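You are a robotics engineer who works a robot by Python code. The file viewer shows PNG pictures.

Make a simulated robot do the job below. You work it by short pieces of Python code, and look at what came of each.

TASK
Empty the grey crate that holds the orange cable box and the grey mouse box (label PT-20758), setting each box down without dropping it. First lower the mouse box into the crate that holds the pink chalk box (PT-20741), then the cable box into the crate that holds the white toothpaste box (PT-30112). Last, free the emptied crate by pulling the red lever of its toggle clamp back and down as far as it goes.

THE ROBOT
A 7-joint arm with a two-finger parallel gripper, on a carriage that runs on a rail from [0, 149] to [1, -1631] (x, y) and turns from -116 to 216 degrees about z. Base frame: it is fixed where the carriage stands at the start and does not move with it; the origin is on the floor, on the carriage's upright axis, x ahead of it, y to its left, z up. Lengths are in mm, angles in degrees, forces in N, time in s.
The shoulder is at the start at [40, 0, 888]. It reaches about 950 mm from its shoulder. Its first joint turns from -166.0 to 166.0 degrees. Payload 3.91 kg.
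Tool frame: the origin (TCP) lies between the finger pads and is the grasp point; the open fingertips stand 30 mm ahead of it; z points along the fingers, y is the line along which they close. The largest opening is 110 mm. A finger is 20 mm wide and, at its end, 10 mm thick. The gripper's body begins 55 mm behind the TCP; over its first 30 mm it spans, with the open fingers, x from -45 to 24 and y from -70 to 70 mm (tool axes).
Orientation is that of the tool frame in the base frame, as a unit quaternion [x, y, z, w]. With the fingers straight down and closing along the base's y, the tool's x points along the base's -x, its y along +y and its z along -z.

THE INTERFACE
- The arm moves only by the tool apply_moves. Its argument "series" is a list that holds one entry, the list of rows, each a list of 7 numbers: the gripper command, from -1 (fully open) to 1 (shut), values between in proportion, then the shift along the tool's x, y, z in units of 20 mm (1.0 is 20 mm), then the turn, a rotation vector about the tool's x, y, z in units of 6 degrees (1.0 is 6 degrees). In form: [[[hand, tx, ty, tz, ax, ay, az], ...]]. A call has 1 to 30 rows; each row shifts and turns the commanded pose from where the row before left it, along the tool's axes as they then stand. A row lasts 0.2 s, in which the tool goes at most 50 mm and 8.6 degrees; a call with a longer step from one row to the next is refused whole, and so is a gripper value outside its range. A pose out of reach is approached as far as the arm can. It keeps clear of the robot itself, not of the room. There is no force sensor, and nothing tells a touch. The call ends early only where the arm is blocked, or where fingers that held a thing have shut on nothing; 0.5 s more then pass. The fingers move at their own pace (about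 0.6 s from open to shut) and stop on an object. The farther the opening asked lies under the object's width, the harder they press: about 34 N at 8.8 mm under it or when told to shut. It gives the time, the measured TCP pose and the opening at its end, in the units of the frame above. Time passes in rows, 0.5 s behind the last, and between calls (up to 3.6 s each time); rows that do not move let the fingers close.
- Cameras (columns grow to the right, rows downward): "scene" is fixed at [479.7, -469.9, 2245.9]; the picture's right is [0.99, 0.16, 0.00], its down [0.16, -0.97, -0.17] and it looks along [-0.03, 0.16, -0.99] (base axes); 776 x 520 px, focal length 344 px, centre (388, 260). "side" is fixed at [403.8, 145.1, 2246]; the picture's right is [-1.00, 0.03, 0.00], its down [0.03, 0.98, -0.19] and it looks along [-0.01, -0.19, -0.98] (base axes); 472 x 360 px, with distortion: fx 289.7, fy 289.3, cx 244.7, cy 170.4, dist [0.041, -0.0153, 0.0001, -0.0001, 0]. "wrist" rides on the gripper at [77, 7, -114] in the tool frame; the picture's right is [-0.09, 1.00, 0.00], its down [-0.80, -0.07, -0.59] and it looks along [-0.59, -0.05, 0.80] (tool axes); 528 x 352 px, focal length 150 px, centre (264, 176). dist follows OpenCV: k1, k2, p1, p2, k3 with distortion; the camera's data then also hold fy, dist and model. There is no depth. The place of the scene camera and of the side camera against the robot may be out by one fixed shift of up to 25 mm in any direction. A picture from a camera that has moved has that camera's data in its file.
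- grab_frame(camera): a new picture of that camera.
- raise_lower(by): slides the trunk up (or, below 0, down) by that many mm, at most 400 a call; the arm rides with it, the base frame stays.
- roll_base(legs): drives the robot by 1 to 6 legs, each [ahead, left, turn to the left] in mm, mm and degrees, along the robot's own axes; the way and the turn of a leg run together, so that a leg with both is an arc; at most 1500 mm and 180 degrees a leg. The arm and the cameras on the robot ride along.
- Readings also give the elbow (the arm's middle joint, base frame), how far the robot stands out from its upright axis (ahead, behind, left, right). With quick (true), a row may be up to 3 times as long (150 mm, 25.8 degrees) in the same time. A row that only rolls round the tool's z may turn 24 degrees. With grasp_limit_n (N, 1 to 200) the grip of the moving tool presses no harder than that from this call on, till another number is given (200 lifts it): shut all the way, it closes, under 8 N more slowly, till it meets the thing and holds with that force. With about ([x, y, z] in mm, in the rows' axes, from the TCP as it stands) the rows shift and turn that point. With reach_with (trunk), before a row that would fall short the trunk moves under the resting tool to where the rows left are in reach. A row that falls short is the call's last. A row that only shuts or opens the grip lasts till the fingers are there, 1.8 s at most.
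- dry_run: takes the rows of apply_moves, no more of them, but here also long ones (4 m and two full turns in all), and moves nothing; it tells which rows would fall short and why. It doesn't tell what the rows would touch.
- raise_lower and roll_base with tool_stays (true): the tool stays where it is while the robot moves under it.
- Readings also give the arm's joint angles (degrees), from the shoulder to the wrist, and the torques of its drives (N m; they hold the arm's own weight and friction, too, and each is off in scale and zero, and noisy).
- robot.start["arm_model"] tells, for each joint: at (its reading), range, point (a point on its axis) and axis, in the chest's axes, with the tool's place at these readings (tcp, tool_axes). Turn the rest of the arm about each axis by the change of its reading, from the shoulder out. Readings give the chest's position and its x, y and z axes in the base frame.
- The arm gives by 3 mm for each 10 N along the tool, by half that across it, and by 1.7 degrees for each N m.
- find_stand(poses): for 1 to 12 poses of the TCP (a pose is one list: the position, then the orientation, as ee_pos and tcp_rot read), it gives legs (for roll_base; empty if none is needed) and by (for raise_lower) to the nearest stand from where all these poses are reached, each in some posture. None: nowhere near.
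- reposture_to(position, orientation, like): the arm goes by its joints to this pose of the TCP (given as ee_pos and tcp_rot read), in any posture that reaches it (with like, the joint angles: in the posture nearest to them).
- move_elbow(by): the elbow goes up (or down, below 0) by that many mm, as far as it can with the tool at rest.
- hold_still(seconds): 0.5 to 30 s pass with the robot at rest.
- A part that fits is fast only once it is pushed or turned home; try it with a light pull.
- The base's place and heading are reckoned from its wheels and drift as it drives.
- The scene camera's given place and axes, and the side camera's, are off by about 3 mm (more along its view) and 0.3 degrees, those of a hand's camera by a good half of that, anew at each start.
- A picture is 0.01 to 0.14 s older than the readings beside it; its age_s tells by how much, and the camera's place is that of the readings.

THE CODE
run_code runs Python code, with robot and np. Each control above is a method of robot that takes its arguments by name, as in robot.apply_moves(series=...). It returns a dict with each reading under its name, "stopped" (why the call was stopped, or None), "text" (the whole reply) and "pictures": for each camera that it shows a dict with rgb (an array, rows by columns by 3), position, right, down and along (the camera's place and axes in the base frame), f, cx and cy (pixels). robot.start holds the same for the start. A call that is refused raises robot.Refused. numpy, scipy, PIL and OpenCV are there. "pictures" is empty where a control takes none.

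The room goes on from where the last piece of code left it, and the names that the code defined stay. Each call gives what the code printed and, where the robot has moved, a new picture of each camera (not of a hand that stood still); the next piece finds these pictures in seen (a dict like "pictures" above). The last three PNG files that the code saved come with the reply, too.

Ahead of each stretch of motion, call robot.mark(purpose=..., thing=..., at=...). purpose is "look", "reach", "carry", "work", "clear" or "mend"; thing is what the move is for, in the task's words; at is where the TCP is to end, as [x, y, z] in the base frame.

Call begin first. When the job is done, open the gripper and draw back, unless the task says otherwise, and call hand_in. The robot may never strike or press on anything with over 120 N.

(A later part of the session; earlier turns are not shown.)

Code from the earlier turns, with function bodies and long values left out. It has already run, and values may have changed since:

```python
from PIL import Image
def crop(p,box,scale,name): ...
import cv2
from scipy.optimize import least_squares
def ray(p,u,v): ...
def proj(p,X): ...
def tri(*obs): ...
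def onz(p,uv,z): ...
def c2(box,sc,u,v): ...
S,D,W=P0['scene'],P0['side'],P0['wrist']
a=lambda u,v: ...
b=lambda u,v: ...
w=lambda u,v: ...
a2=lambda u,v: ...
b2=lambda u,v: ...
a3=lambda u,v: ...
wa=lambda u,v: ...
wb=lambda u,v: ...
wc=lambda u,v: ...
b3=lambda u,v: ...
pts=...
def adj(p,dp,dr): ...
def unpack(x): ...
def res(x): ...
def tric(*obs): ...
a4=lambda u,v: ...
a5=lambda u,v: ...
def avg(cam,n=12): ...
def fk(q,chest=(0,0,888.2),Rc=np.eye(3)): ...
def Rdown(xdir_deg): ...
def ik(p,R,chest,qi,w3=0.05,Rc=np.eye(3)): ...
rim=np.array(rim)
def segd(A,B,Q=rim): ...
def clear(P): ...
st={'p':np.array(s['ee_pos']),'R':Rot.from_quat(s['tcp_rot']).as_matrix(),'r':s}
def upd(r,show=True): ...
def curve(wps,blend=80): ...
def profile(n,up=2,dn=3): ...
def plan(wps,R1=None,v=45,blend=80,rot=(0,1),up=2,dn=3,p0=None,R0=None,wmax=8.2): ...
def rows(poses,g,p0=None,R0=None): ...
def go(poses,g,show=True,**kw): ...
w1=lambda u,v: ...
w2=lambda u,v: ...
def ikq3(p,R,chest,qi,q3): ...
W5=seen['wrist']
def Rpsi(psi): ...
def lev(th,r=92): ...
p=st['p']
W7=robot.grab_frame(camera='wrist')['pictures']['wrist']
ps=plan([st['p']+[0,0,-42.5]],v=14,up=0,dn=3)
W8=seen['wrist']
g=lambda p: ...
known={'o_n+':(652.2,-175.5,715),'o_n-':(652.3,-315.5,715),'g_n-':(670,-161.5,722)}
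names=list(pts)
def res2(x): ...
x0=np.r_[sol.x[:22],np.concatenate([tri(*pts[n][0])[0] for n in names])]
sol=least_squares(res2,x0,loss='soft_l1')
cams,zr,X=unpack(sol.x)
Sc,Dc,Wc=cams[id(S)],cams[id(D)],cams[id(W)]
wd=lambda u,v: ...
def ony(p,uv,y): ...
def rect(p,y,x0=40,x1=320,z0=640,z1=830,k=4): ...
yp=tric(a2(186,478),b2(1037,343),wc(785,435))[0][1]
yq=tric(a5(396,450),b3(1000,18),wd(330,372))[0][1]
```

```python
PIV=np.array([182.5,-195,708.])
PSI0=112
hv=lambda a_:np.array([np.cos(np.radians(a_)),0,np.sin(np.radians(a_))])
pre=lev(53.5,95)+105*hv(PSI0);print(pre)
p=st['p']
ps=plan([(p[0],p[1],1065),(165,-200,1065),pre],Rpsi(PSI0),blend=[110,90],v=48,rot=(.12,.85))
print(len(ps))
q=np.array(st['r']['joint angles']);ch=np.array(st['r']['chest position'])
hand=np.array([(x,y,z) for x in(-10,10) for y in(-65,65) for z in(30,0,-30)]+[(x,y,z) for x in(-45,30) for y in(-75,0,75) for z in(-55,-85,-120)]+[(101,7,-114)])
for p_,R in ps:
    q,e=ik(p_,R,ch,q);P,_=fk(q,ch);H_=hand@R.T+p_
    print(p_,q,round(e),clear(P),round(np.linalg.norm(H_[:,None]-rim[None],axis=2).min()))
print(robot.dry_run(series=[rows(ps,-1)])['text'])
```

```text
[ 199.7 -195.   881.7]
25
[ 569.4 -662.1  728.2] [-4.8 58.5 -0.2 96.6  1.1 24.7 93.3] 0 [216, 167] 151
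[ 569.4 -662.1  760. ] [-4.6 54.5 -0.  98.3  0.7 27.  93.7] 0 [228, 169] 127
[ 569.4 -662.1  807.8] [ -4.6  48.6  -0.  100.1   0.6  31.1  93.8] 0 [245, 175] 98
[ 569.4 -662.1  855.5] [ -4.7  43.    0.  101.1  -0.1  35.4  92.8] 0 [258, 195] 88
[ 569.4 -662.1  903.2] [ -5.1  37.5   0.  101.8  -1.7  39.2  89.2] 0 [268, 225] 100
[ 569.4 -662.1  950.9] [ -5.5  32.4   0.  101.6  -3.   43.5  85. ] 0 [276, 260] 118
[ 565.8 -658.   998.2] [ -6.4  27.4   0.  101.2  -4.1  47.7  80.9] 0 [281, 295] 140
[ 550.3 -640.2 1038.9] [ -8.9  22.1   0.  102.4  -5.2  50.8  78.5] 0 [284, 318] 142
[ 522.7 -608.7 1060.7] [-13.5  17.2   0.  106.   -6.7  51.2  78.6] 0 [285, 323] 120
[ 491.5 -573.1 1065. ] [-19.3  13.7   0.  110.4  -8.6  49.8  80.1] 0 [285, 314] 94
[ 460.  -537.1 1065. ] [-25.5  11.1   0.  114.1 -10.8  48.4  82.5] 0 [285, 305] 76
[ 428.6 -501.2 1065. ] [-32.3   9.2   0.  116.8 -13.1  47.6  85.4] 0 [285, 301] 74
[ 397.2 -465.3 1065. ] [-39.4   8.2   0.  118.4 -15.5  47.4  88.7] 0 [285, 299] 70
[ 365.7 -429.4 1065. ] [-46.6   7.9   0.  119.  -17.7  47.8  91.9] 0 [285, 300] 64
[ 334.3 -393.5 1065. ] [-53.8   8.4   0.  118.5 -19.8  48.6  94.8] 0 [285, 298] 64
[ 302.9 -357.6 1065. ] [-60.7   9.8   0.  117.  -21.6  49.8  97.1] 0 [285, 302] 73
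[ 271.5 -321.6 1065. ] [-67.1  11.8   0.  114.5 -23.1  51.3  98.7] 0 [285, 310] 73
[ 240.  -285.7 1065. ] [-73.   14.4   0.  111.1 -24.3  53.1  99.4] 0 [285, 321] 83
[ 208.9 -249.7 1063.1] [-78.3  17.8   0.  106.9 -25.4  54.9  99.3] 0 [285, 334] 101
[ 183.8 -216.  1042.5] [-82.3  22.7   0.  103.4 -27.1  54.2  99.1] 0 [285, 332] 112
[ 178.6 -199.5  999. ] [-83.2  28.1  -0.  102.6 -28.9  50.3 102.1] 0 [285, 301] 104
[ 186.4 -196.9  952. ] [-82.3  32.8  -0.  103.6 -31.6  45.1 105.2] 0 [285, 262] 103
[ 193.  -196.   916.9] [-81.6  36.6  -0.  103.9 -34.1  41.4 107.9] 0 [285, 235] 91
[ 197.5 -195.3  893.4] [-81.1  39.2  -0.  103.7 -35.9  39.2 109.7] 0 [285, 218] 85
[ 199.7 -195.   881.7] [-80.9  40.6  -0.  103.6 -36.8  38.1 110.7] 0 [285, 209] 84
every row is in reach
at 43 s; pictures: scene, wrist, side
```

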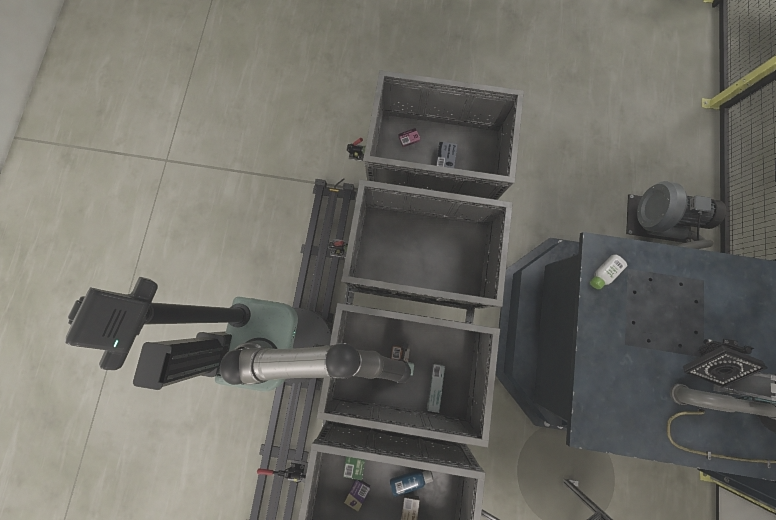

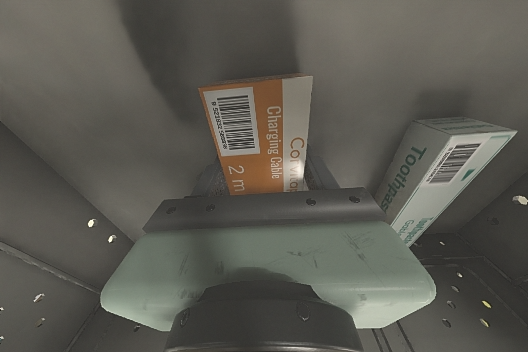

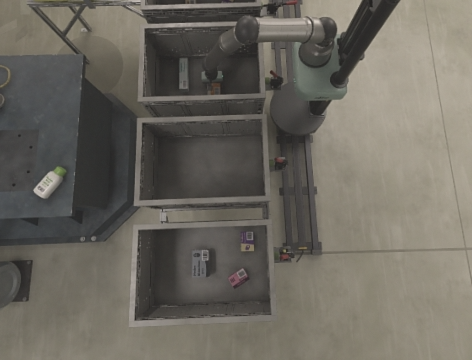

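```python
robot.mark(purpose='clear',thing='orange cable box',at=[569,-662,711])
r=upd(robot.apply_moves(series=[[[1,0,0,0.06,0,0,0],[-1,0,0,0,0,0,0]]]),False);print(r['width'],r['ee_pos'])
assert r['width']>105
robot.mark(purpose='reach',thing='red lever of the toggle clamp',at=[float(v) for v in lev(53.5,95)])
p=st['p']
ps=plan([(p[0],p[1],1065),(165,-200,1065),pre],Rpsi(PSI0),blend=[110,90],v=48,rot=(.12,.85))
r=go(ps,[-1]*8+[0]*(len(ps)-8))
W9=robot.grab_frame(camera='wrist')['pictures']['wrist'];crop(W9,(160,30,370,210),6,'a.png')
```

```text
110.0 [568.6, -661.3, 709.0]
time_s: 48.7
ee_pos: [198.4, -195.4, 879.7]
tcp_rot: [-0.002, 0.982, -0.001, 0.19]
width: 56.1
joint angles: [-86.0, 40.9, -6.8, 103.7, -30.3, 36.0, 105.7]
joint torques: [0.16, -18.71, -2.19, -5.21, -0.44, 0.08, 0.02]
elbow: [63.3, -431.6, 1340.4]
joints allow a turn about the tool's z of: [80.0, -300.0]
trunk travel left (down, up): [-522.0, 68.0]
robot x, y, heading: [4.3, -706.6, 0.1]
stands out: [220.0, 209.0, 1065.0, 1135.0]
chest position: [1.2, -705.6, 1078.3]
chest axes: [[1.0, 0.0014, 0.0], [-0.0014, 1.0, -0.0001], [0.0, 0.0001, 1.0]] 
stopped: None
at 49 s; pictures: scene, wrist, side, a.png
```

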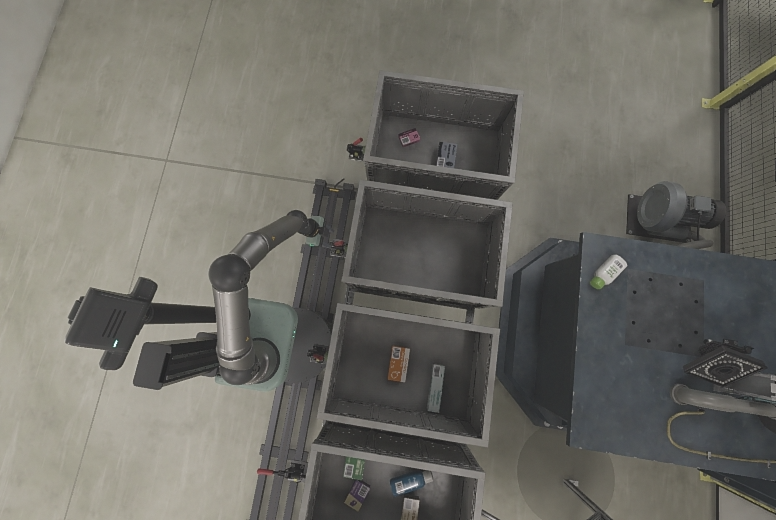

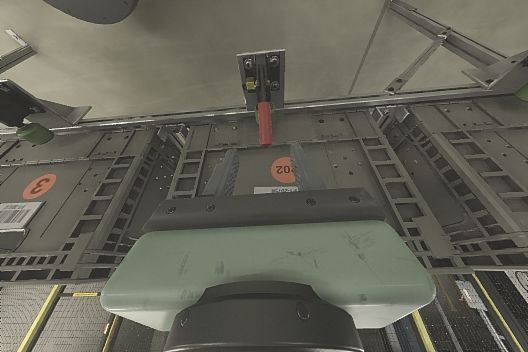

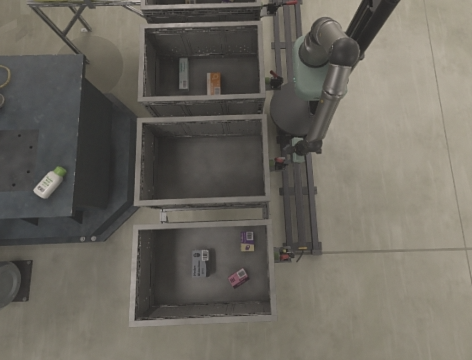

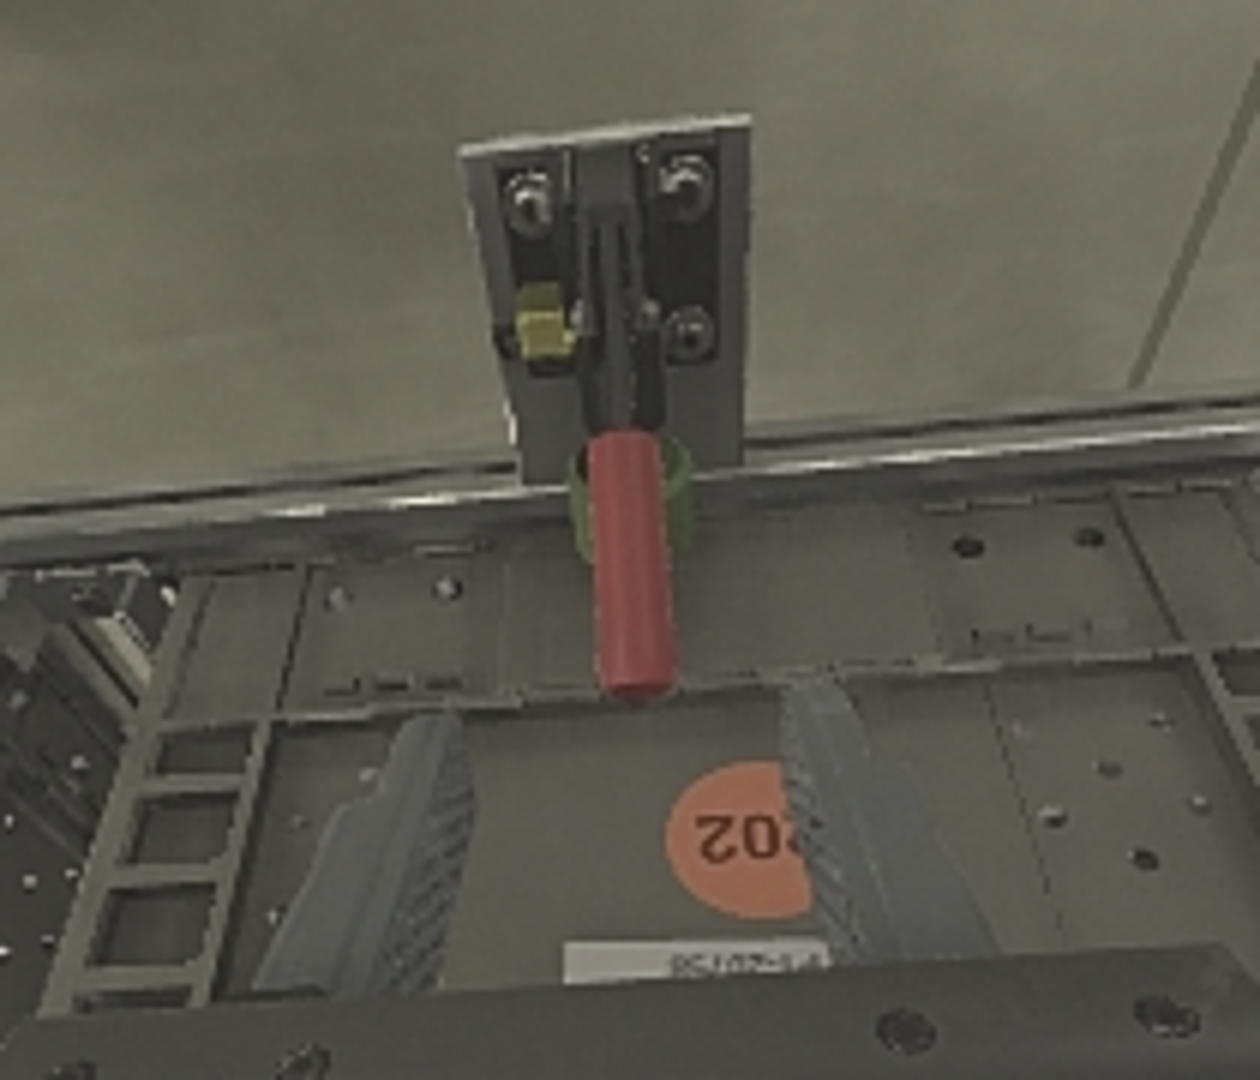

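```python
w9=lambda u,v:(W9,c2((160,30),6,u,v))
for r_ in(0,28,53,95,114): print(r_,lev(53.5,r_),(proj(W9,lev(53.5,r_))[0]-(160,30))*6)
print(onz(W9,w9(637,675)[1],799),onz(W9,w9(622,443)[1],750.5))
print('pins',[onz(W9,w9(*uv)[1],708) for uv in[(567,163),(645,152)]],[onz(W9,w9(*uv)[1],730) for uv in[(578,317),(650,313)]])
print('width',np.linalg.norm(onz(W9,w9(598,665)[1],796)-onz(W9,w9(678,660)[1],796)))
print('plate',[onz(W9,w9(*uv)[1],670) for uv in[(457,148),(752,113),(521,483),(745,463)]])
print(tric(w9(637,675),wa(487,315),a4(915,230),b(1002,417)))
# fixed camera baseline of the lever before the pull
S1,D1=seen['scene'],seen['side']
crop(W9,(0,60,130,240),7,'a.png')
```

```text
0 [ 182.5 -195.   708. ] [595.5 205.3]
28 [ 199.2 -195.   730.5] [603.9 328.1]
53 [ 214.  -195.   750.6] [611.3 435.5]
95 [ 239.  -195.   784.4] [623.4 611.4]
114 [ 250.3 -195.   799.6] [628.7 689.1]
[ 246.3 -192.7  799. ] [ 216.3 -192.6  750.5]
pins [array([ 173.5, -200.6,  708. ]), array([ 173. , -182.6,  708. ])] [array([ 196.3, -200.9,  730. ]), array([ 197. , -183.7,  730. ])]
width 19.69905795866742
plate [array([ 181.4, -230.8,  670. ]), array([ 180.8, -154. ,  670. ]), array([ 279.5, -231.2,  670. ]), array([ 279.5, -152.2,  670. ])]
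(array([ 246.8, -192.8,  797.6]), [0.6, 2.3, 0.8, 3.0])
at 49 s; pictures: a.png
```

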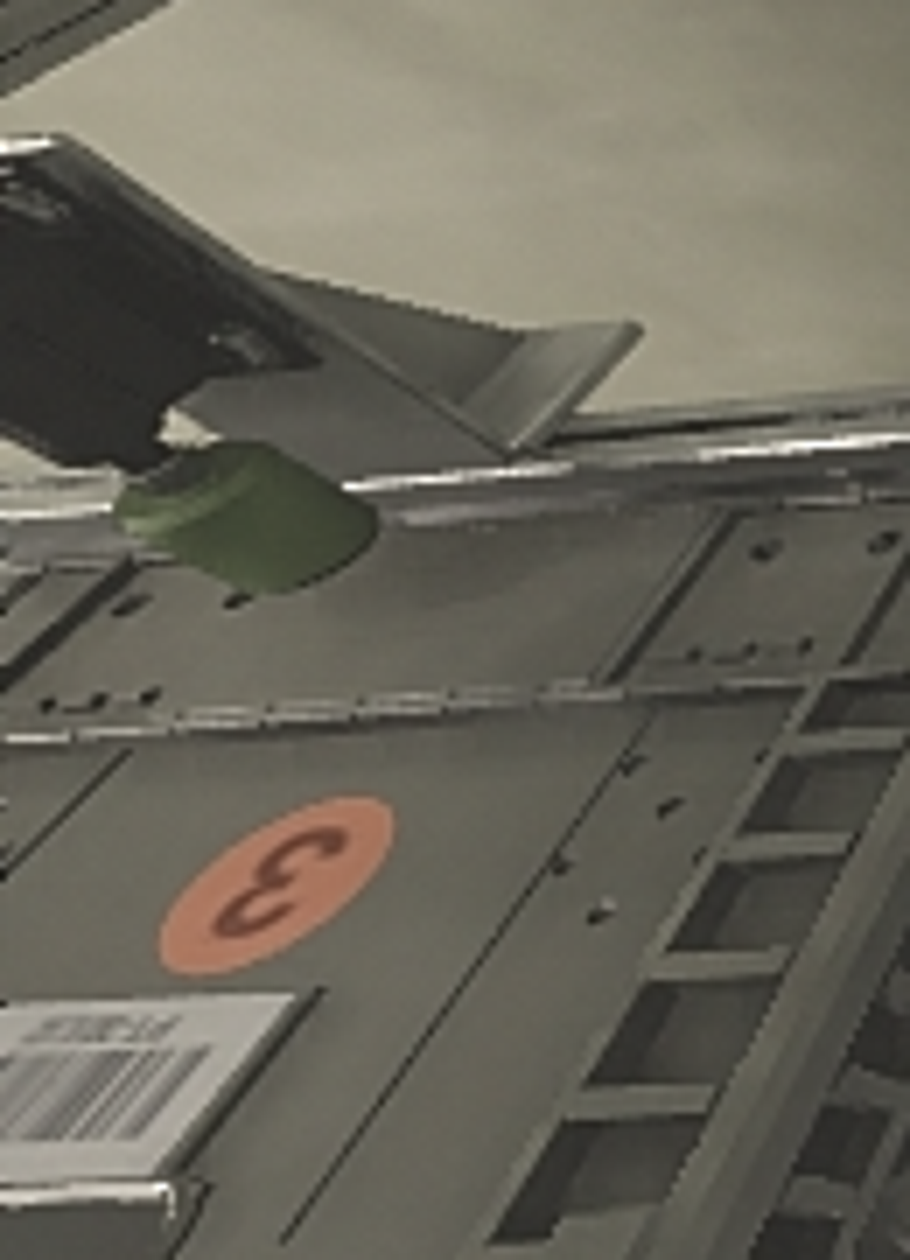

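```python
PIV=np.array([181.5,-192.6,707.]);RG=94
g0=lev(54,RG)
robot.mark(purpose='reach',thing='red lever of the toggle clamp',at=[float(v) for v in g0])
ps=plan([g0+55*hv(PSI0),g0],Rpsi(PSI0),v=28,blend=25,up=1,dn=2)
ps=ps+[ps[-1]]*2
r=go(ps,[0]*(len(ps)-1)+[1],grasp_limit_n=30)
```

```text
time_s: 51.6
ee_pos: [238.4, -194.3, 782.8]
tcp_rot: [-0.002, 0.982, -0.001, 0.19]
width: 18.1
joint angles: [-84.0, 53.7, -9.7, 99.4, -31.9, 26.5, 107.1]
joint torques: [-0.06, -19.89, -2.85, -5.94, -0.37, -0.48, -0.04]
elbow: [80.2, -383.5, 1274.0]
joints allow a turn about the tool's z of: [100.0, -300.0]
trunk travel left (down, up): [-522.0, 68.0]
robot x, y, heading: [4.3, -706.6, 0.1]
stands out: [258.0, 209.0, 1065.0, 1135.0]
chest position: [1.2, -705.9, 1078.2]
chest axes: [[1.0, 0.0014, 0.0], [-0.0014, 1.0, 0.0002], [0.0, -0.0002, 1.0]] 
stopped: None
at 52 s; pictures: scene, wrist, side
```

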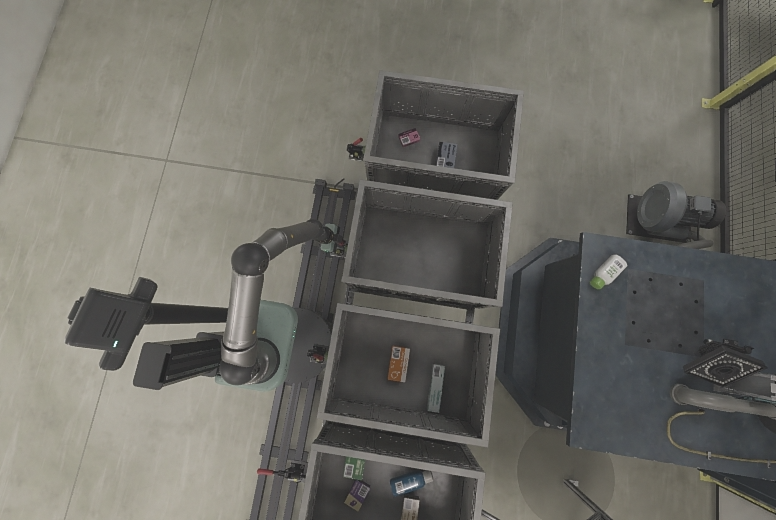

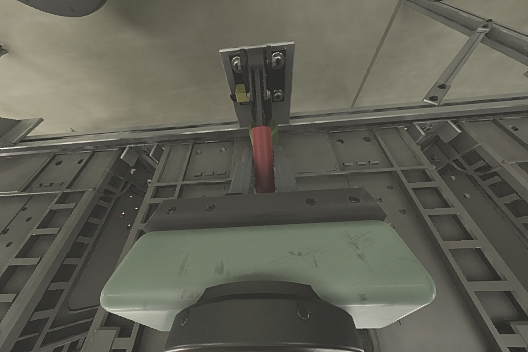

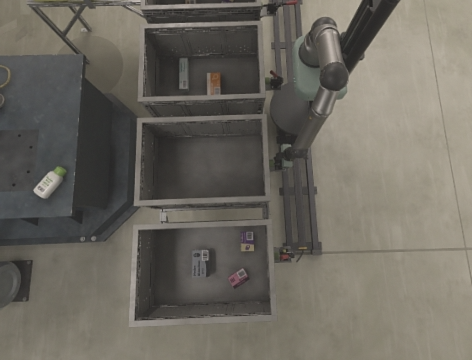

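```python
W10=seen['wrist']
psi_of=lambda th:PSI0+(th-54)*0.47
def arc(t0,t1,step=7,up=2,dn=2):
    n=1
    while np.diff(np.r_[0,profile(n,up,dn)]).max()*abs(t1-t0)>step:n+=1
    th=t0+(t1-t0)*profile(n,up,dn)
    return rows([(lev(t,RG),Rpsi(psi_of(t))) for t in th],1,p0=lev(t0,RG),R0=Rpsi(psi_of(t0)))
def where():
    d=st['p']-PIV;z=-st['R'][:,2]
    print('TCP angle',round(np.degrees(np.arctan2(d[2],d[0]))%360,1),'radius',round(np.hypot(d[0],d[2]),1),'dy',round(d[1],1),'psi',round(np.degrees(np.arctan2(z[2],z[0]))%360,1))
t=robot.dry_run(series=[arc(54,182)])['text'];print(t);assert 'every row is in reach' in t
robot.mark(purpose='work',thing='red lever of the toggle clamp',at=[float(v) for v in lev(172,RG)])
r=upd(robot.apply_moves(series=[arc(54,110)]));where();print(psi_of(110))
```

```text
every row is in reach
time_s: 54.6
ee_pos: [153.6, -194.5, 795.6]
tcp_rot: [0.002, 0.907, -0.001, 0.421]
width: 18.2
joint angles: [-101.2, 58.4, -8.4, 99.6, -61.3, 49.8, 149.4]
joint torques: [-1.66, -20.1, 0.13, -5.67, -0.37, -1.14, -0.08]
elbow: [-23.1, -367.7, 1244.5]
joints allow a turn about the tool's z of: [0.0, -320.0]
trunk travel left (down, up): [-522.0, 68.0]
robot x, y, heading: [4.3, -706.6, 0.1]
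stands out: [209.0, 209.0, 1065.0, 1135.0]
chest position: [0.2, -707.0, 1078.2]
chest axes: [[1.0, 0.0014, -0.0002], [-0.0014, 1.0, 0.0003], [0.0002, -0.0003, 1.0]] 
stopped: None
TCP angle 107.5 radius 92.9 dy -1.9 psi 139.8
138.32
at 55 s; pictures: scene, wrist, side
```

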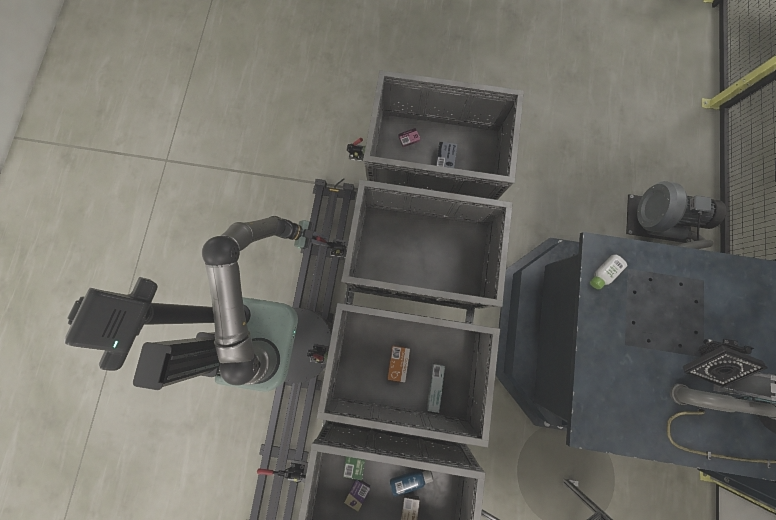

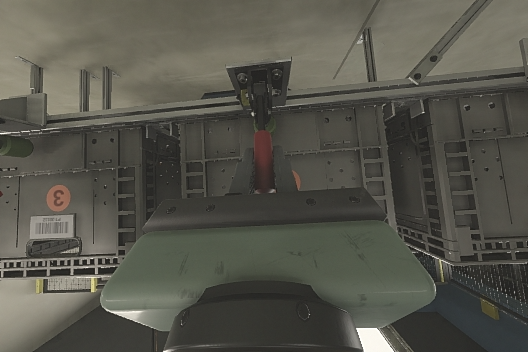

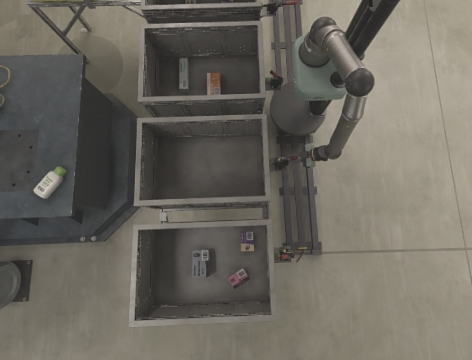

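```python
W11=seen['wrist']
def pair(A,B,box,k,name):
    ims=[np.array(Image.fromarray(p['rgb']).crop(box).resize(((box[2]-box[0])*k,(box[3]-box[1])*k),Image.BICUBIC)) for p in(A,B)]
    Image.fromarray((255*(np.vstack(ims)/255.)**.75).astype(np.uint8)).save(name)
pair(S1,seen['scene'],(280,225,365,265),13,'a.png');pair(D1,seen['side'],(255,143,335,180),14,'b.png')
crop(W11,(180,40,350,200),6,'c.png')
print(robot.dry_run(series=[arc(110,182)])['text'])
q=np.array(st['r']['joint angles'])
for t in(110,130,150,172,180):
    q=ikq3(lev(t,RG),Rpsi(psi_of(t)),np.array([0,-706,1078.]),q,-8);print(t,q)
```

```text
every row is in reach
110 [-101.1   58.1   -8.    99.6  -60.7   49.   148.5]
130 [-106.3   64.3   -8.    95.2  -62.    58.3  154.1]
150 [-110.1   72.3   -8.    88.5  -62.3   67.6  157.5]
172 [-112.2   82.6   -8.    78.7  -63.1   77.9  159.2]
180 [-112.4   86.6   -8.    74.5  -63.7   81.7  159.3]
at 55 s; pictures: scene, wrist, side, a.png, b.png, c.png
```

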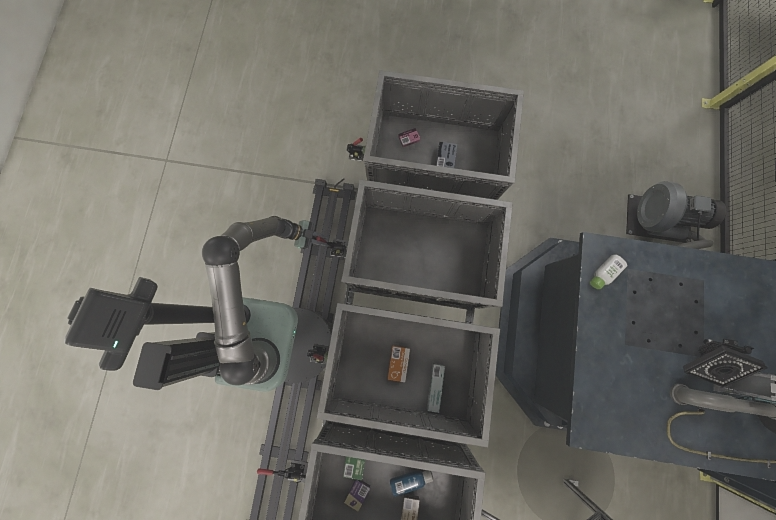

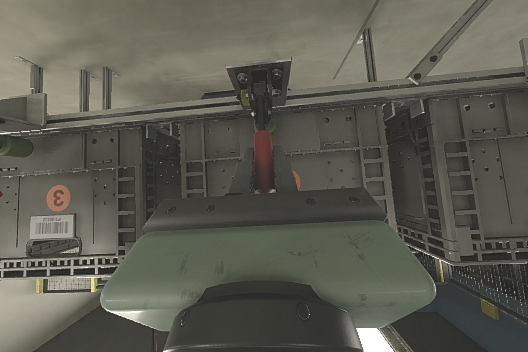

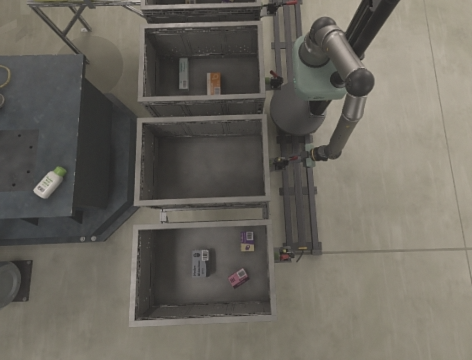

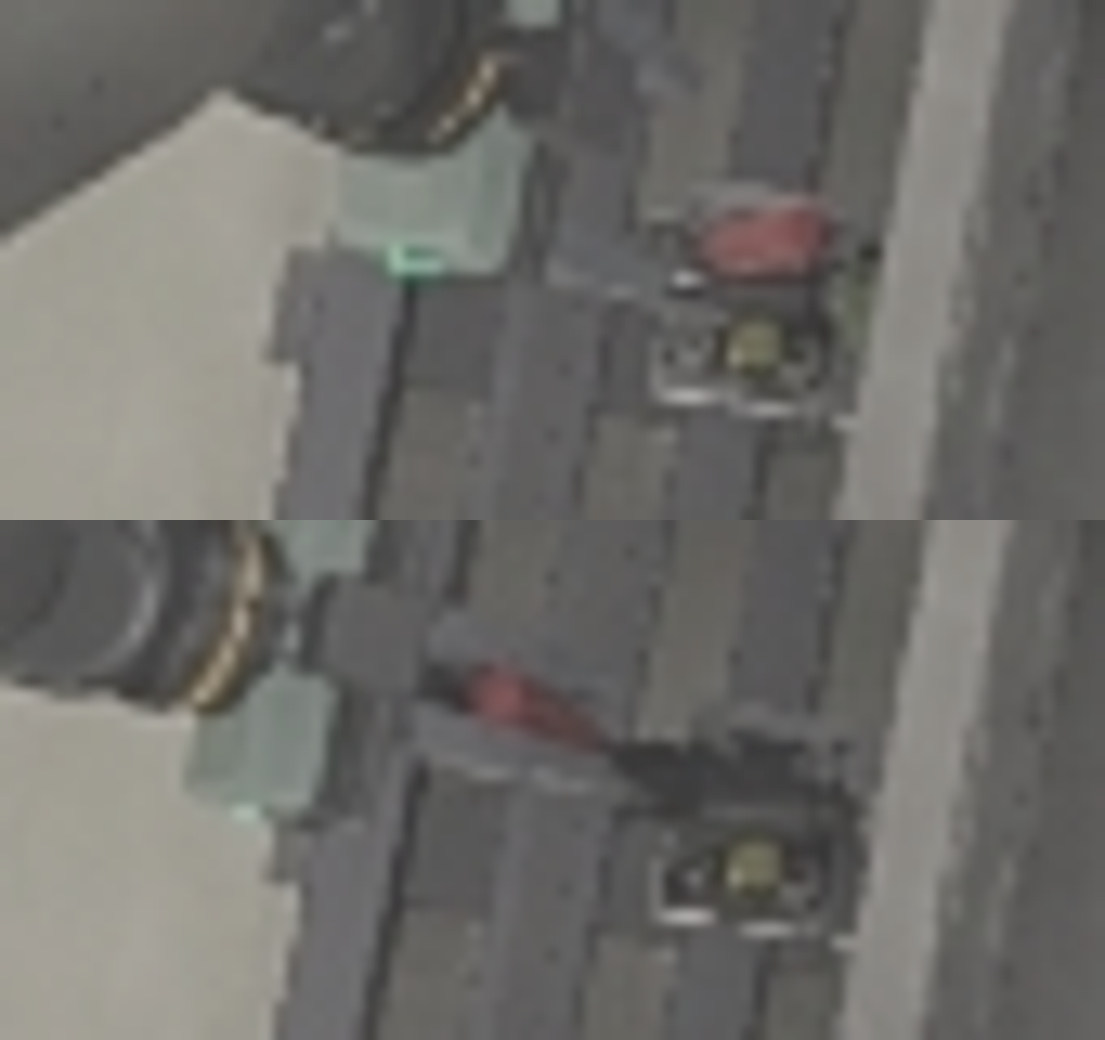

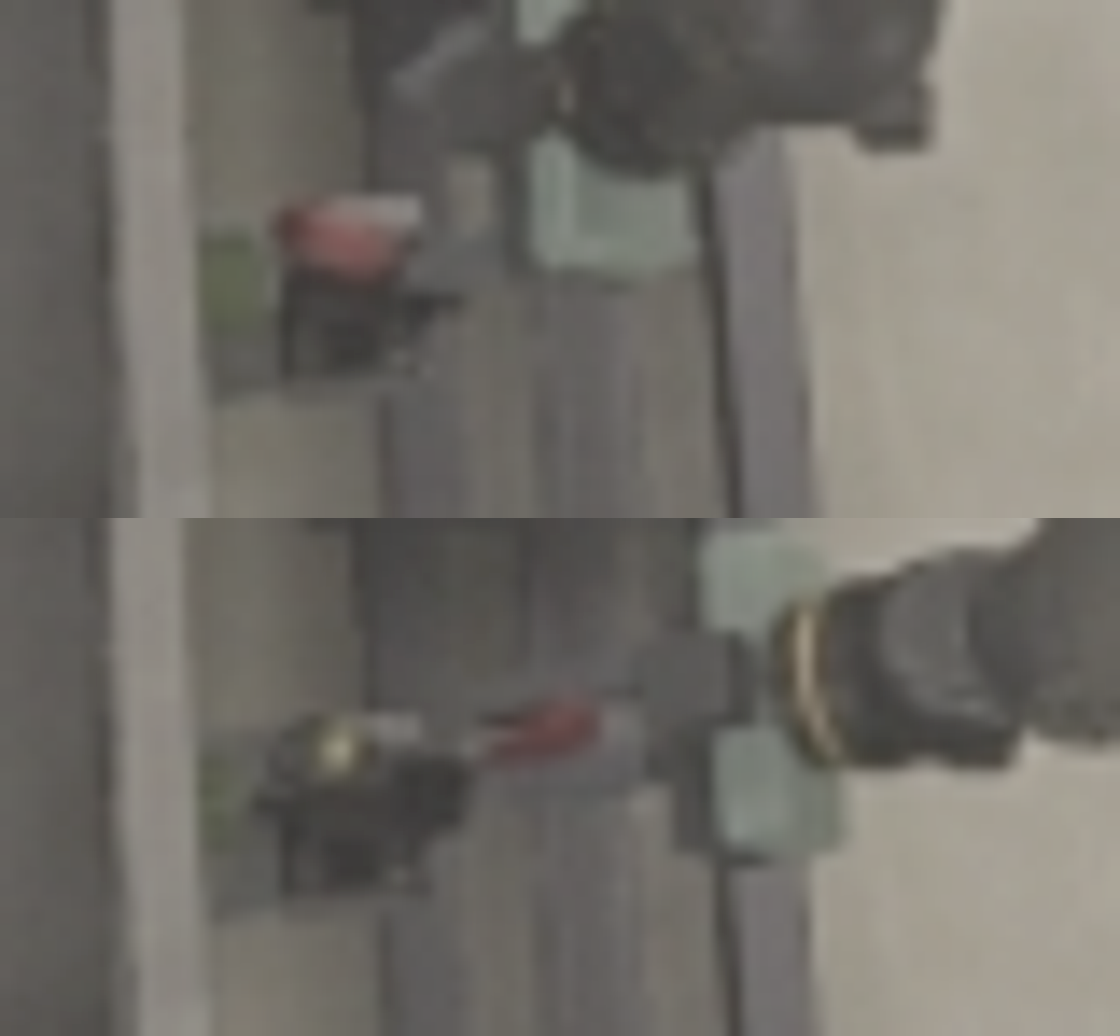

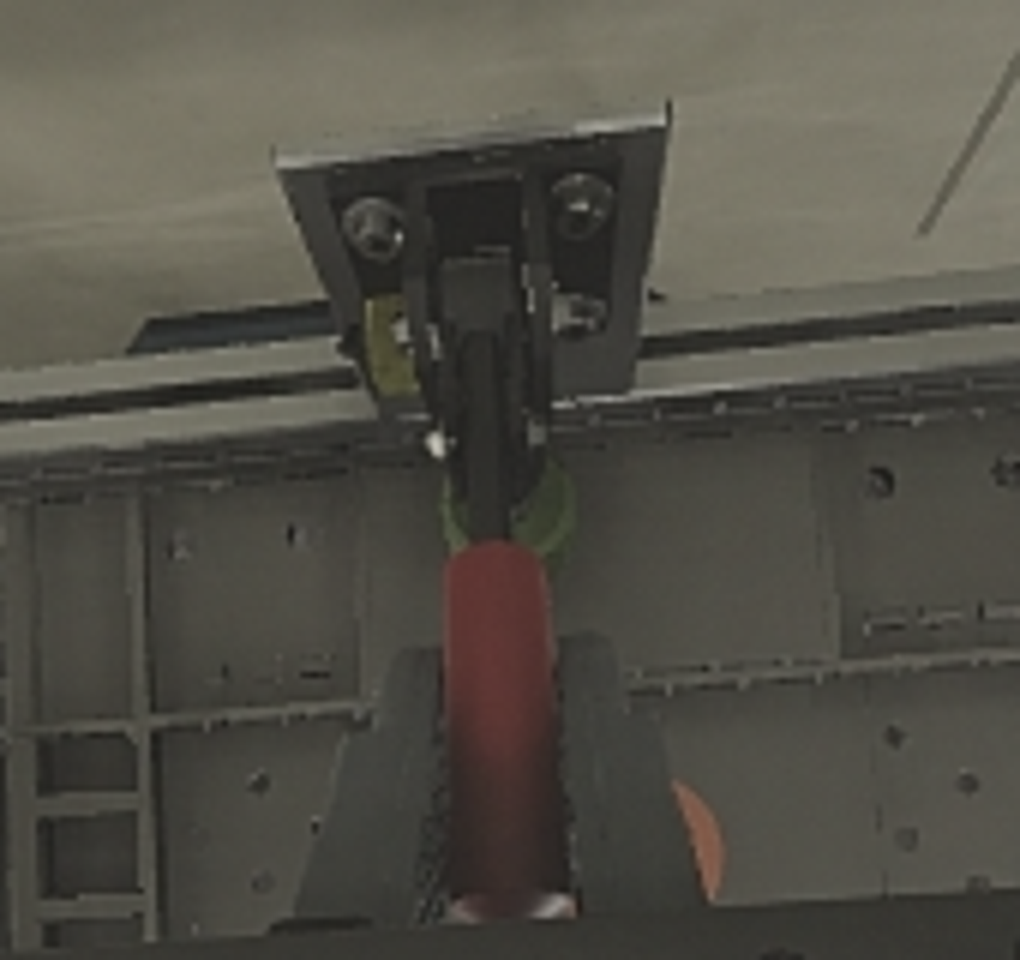

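```python
r=upd(robot.apply_moves(series=[arc(110,170,dn=3)]));where();print(psi_of(170))
```

```text
time_s: 58.2
ee_pos: [88.3, -193.6, 726.3]
tcp_rot: [0.002, 0.775, 0.002, 0.632]
width: 18.2
joint angles: [-100.0, 82.0, 9.0, 79.6, -78.5, 90.6, 163.9]
joint torques: [0.6, -18.38, -0.98, -3.78, -0.47, -1.22, -0.08]
elbow: [-31.8, -331.2, 1091.8]
joints allow a turn about the tool's z of: [0.0, -330.0]
trunk travel left (down, up): [-522.0, 68.0]
robot x, y, heading: [4.3, -706.6, 0.1]
stands out: [209.0, 209.0, 1065.0, 1135.0]
chest position: [0.2, -705.4, 1077.6]
chest axes: [[1.0, 0.0015, 0.0002], [-0.0015, 1.0, 0.0006], [-0.0002, -0.0006, 1.0]] 
stopped: None
TCP angle 168.3 radius 95.2 dy -1.0 psi 168.4
166.51999999999998
at 58 s; pictures: scene, wrist, side
```

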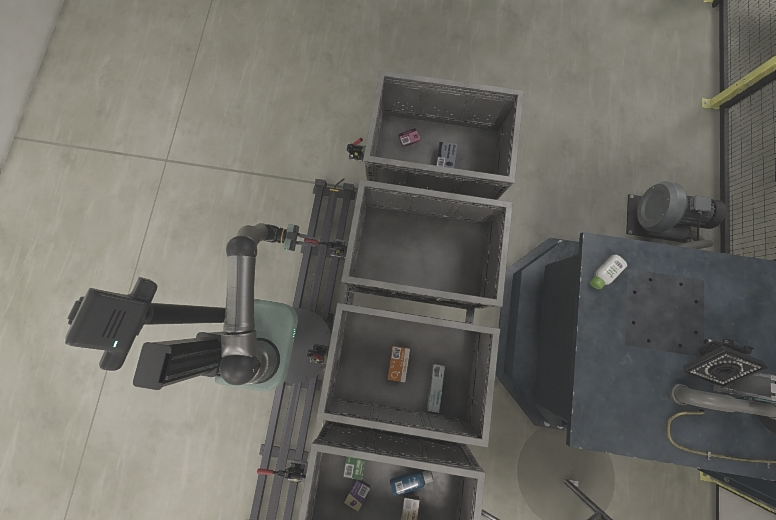

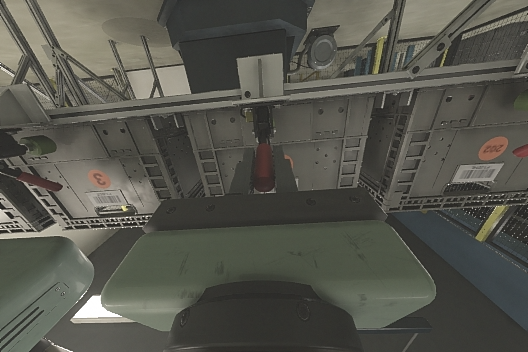

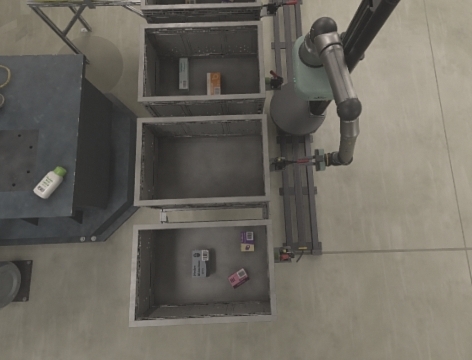

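```python
W12=seen['wrist']
def rigid(t0,t1,psi0,n=3):
    th=np.linspace(t0,t1,n+1)[1:]
    return rows([(lev(t,RG),Rpsi(psi0+t-t0)) for t in th],1,p0=lev(t0,RG),R0=Rpsi(psi0))
rw=rigid(170,176,psi_of(170));t=robot.dry_run(series=[rw])['text'];assert 'every row is in reach' in t,t
r=upd(robot.apply_moves(series=[rw]));where()
```

```text
time_s: 59.1
ee_pos: [86.9, -192.9, 718.5]
tcp_rot: [0.0, 0.755, 0.0, 0.656]
width: 18.2
joint angles: [-100.6, 85.4, 8.9, 75.9, -79.4, 94.2, 163.2]
joint torques: [1.14, -15.56, -0.97, -3.88, -1.61, -3.16, -0.04]
elbow: [-35.5, -330.3, 1072.9]
joints allow a turn about the tool's z of: [0.0, -330.0]
trunk travel left (down, up): [-522.0, 68.0]
robot x, y, heading: [4.3, -706.7, 0.1]
stands out: [209.0, 209.0, 1065.0, 1135.0]
chest position: [0.8, -707.3, 1077.9]
chest axes: [[1.0, 0.0013, 0.0003], [-0.0013, 1.0, 0.0014], [-0.0003, -0.0014, 1.0]] 
stopped: None
TCP angle 173.1 radius 95.3 dy -0.3 psi 172.0
at 59 s; pictures: scene, wrist, side
```

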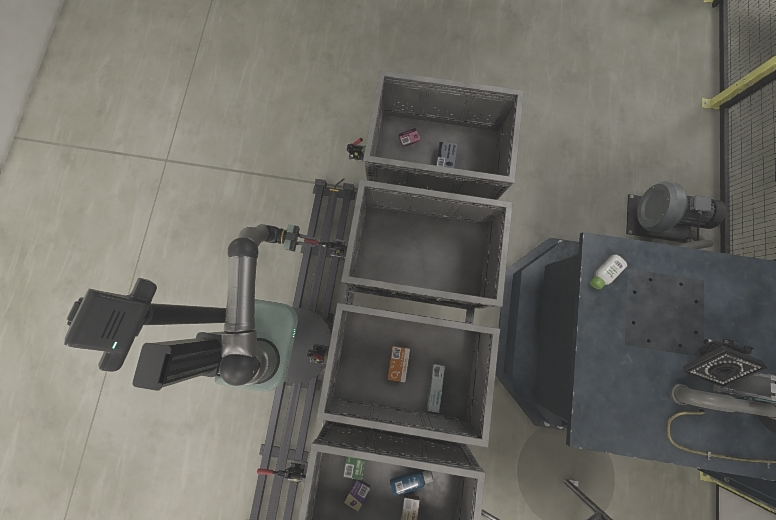

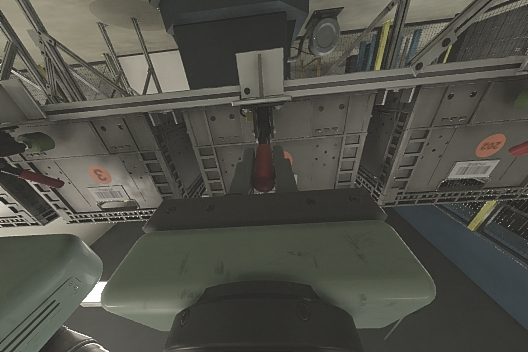

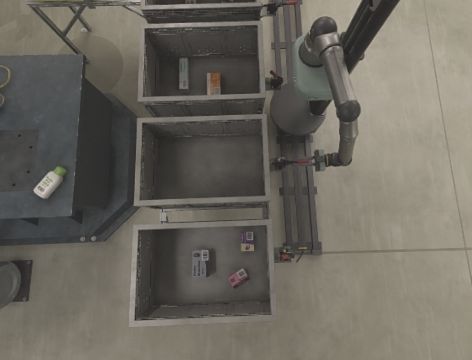

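```python
W13=seen['wrist'];S13=seen['scene'];D13=seen['side']
rw=rigid(176,179,psi_of(170)+6,2)
r=upd(robot.apply_moves(series=[rw]));where()
W14=robot.grab_frame(camera='wrist')['pictures']['wrist']
ims=[np.array(Image.fromarray(p['rgb']).crop((225,80,305,200)).resize((480,720),Image.BICUBIC)) for p in(W12,W13,W14)]
Image.fromarray((255*(np.hstack(ims)/255.)**.65).astype(np.uint8)).save('a.png')
```

```text
time_s: 59.7
ee_pos: [87.3, -195.2, 718.1]
tcp_rot: [0.001, 0.735, 0.002, 0.678]
width: 18.5
joint angles: [-99.8, 87.6, 10.3, 73.7, -81.9, 98.4, 163.4]
joint torques: [1.59, -9.75, 0.36, -3.29, -0.97, -6.01, 0.05]
elbow: [-29.7, -330.9, 1055.2]
joints allow a turn about the tool's z of: [0.0, -330.0]
trunk travel left (down, up): [-522.0, 68.0]
robot x, y, heading: [4.3, -706.7, 0.1]
stands out: [209.0, 209.0, 1065.0, 1135.0]
chest position: [-1.1, -707.3, 1078.4]
chest axes: [[1.0, 0.0015, 0.0005], [-0.0015, 1.0, 0.0022], [-0.0005, -0.0022, 1.0]] 
stopped: None
TCP angle 173.3 radius 94.9 dy -2.6 psi 175.4
at 60 s; pictures: scene, wrist, side, a.png
```

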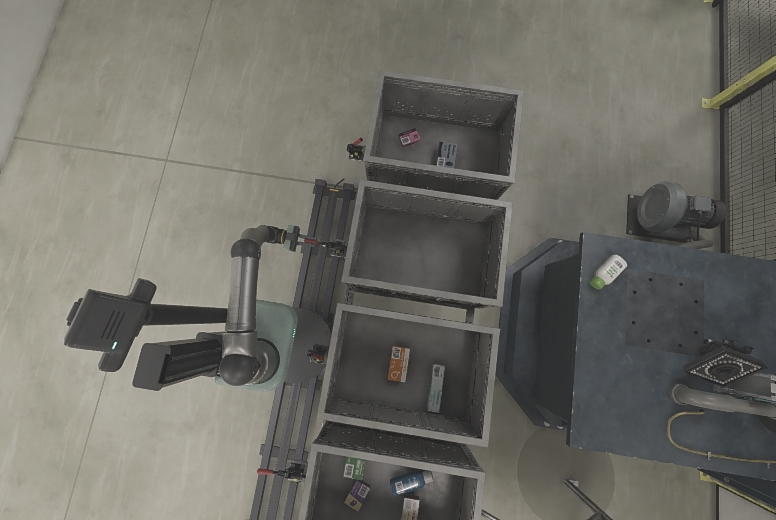

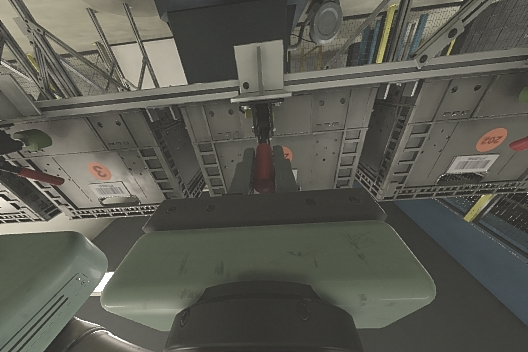

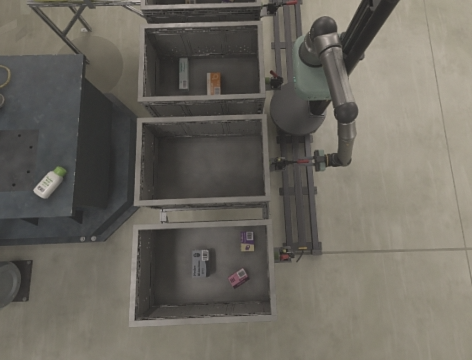

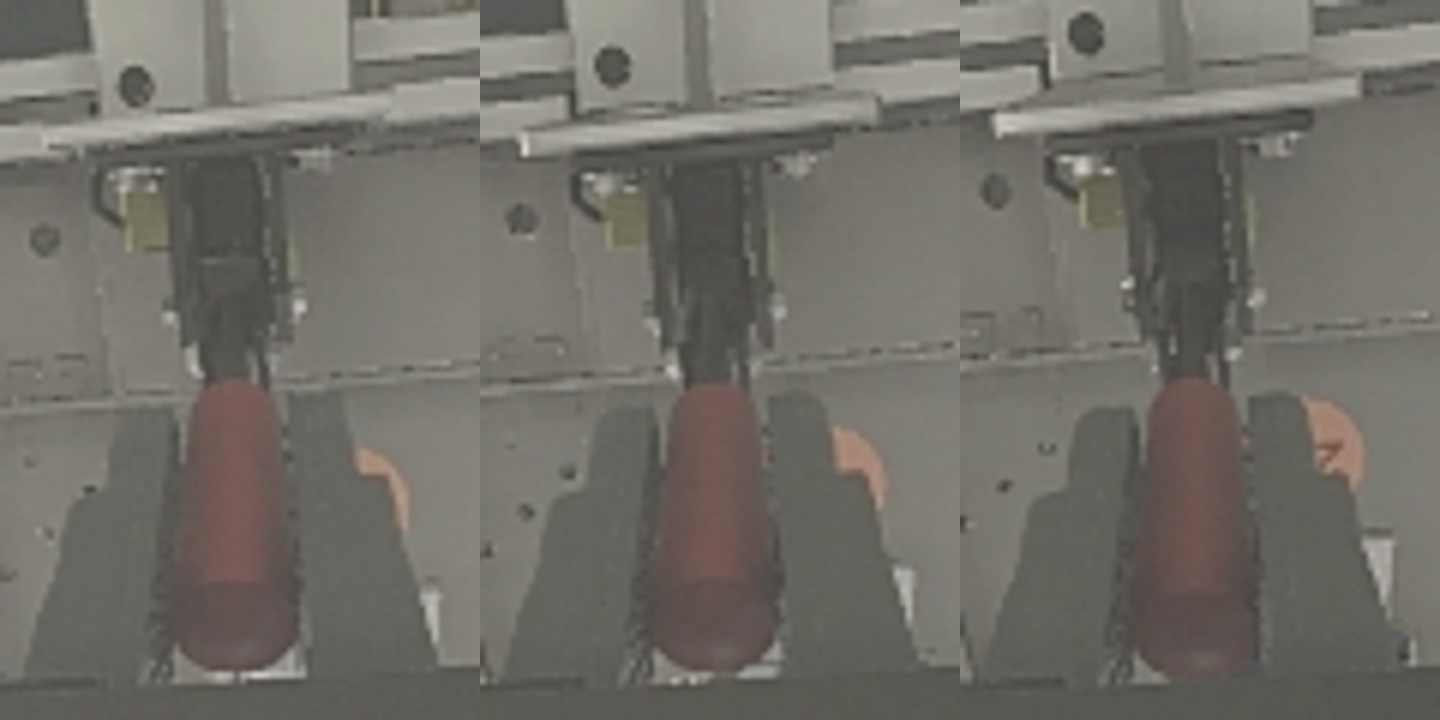

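```python
robot.mark(purpose='clear',thing='red lever of the toggle clamp',at=[-25,-195,785])
r=upd(robot.apply_moves(series=[[[-1,0,0,0,0,0,0]]]),False);print(r['width'],r['ee_pos'],r['joint torques'])
assert r['width']>100
p=st['p']
ps=plan([p+[-60,0,8],(-25,p[1],785)],Rpsi(160),v=35,blend=45,up=1,dn=2,rot=(.3,1))
r=go(ps,-1)
W15=robot.grab_frame(camera='wrist')['pictures']['wrist']
S15=robot.grab_frame(camera='scene')['pictures']['scene'];D15=robot.grab_frame(camera='side')['pictures']['side']
crop(W15,(0,40,528,260),3,'a.png');crop(S15,(280,215,365,265),13,'b.png');crop(D15,(255,140,335,185),14,'c.png')
```

```text
109.9 [89.5, -191.9, 708.2] [0.0, -20.62, -0.93, -3.8, -0.48, 1.15, -0.05]
time_s: 62.3
ee_pos: [-24.9, -193.0, 786.6]
tcp_rot: [0.0, 0.819, -0.001, 0.573]
width: 109.9
joint angles: [-98.8, 76.2, 27.0, 80.2, -78.6, 101.0, 162.1]
joint torques: [0.35, -21.92, 0.99, -3.51, -0.49, 0.95, 0.04]
elbow: [-36.8, -336.0, 1133.6]
joints allow a turn about the tool's z of: [10.0, -330.0]
trunk travel left (down, up): [-522.0, 68.0]
robot x, y, heading: [4.3, -706.6, 0.1]
stands out: [209.0, 270.0, 1065.0, 1135.0]
chest position: [-0.1, -705.1, 1074.5]
chest axes: [[1.0, 0.0014, 0.0001], [-0.0014, 1.0, -0.0001], [-0.0001, 0.0001, 1.0]] 
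stopped: None
at 62 s; pictures: scene, wrist, side, a.png, b.png, c.png
```

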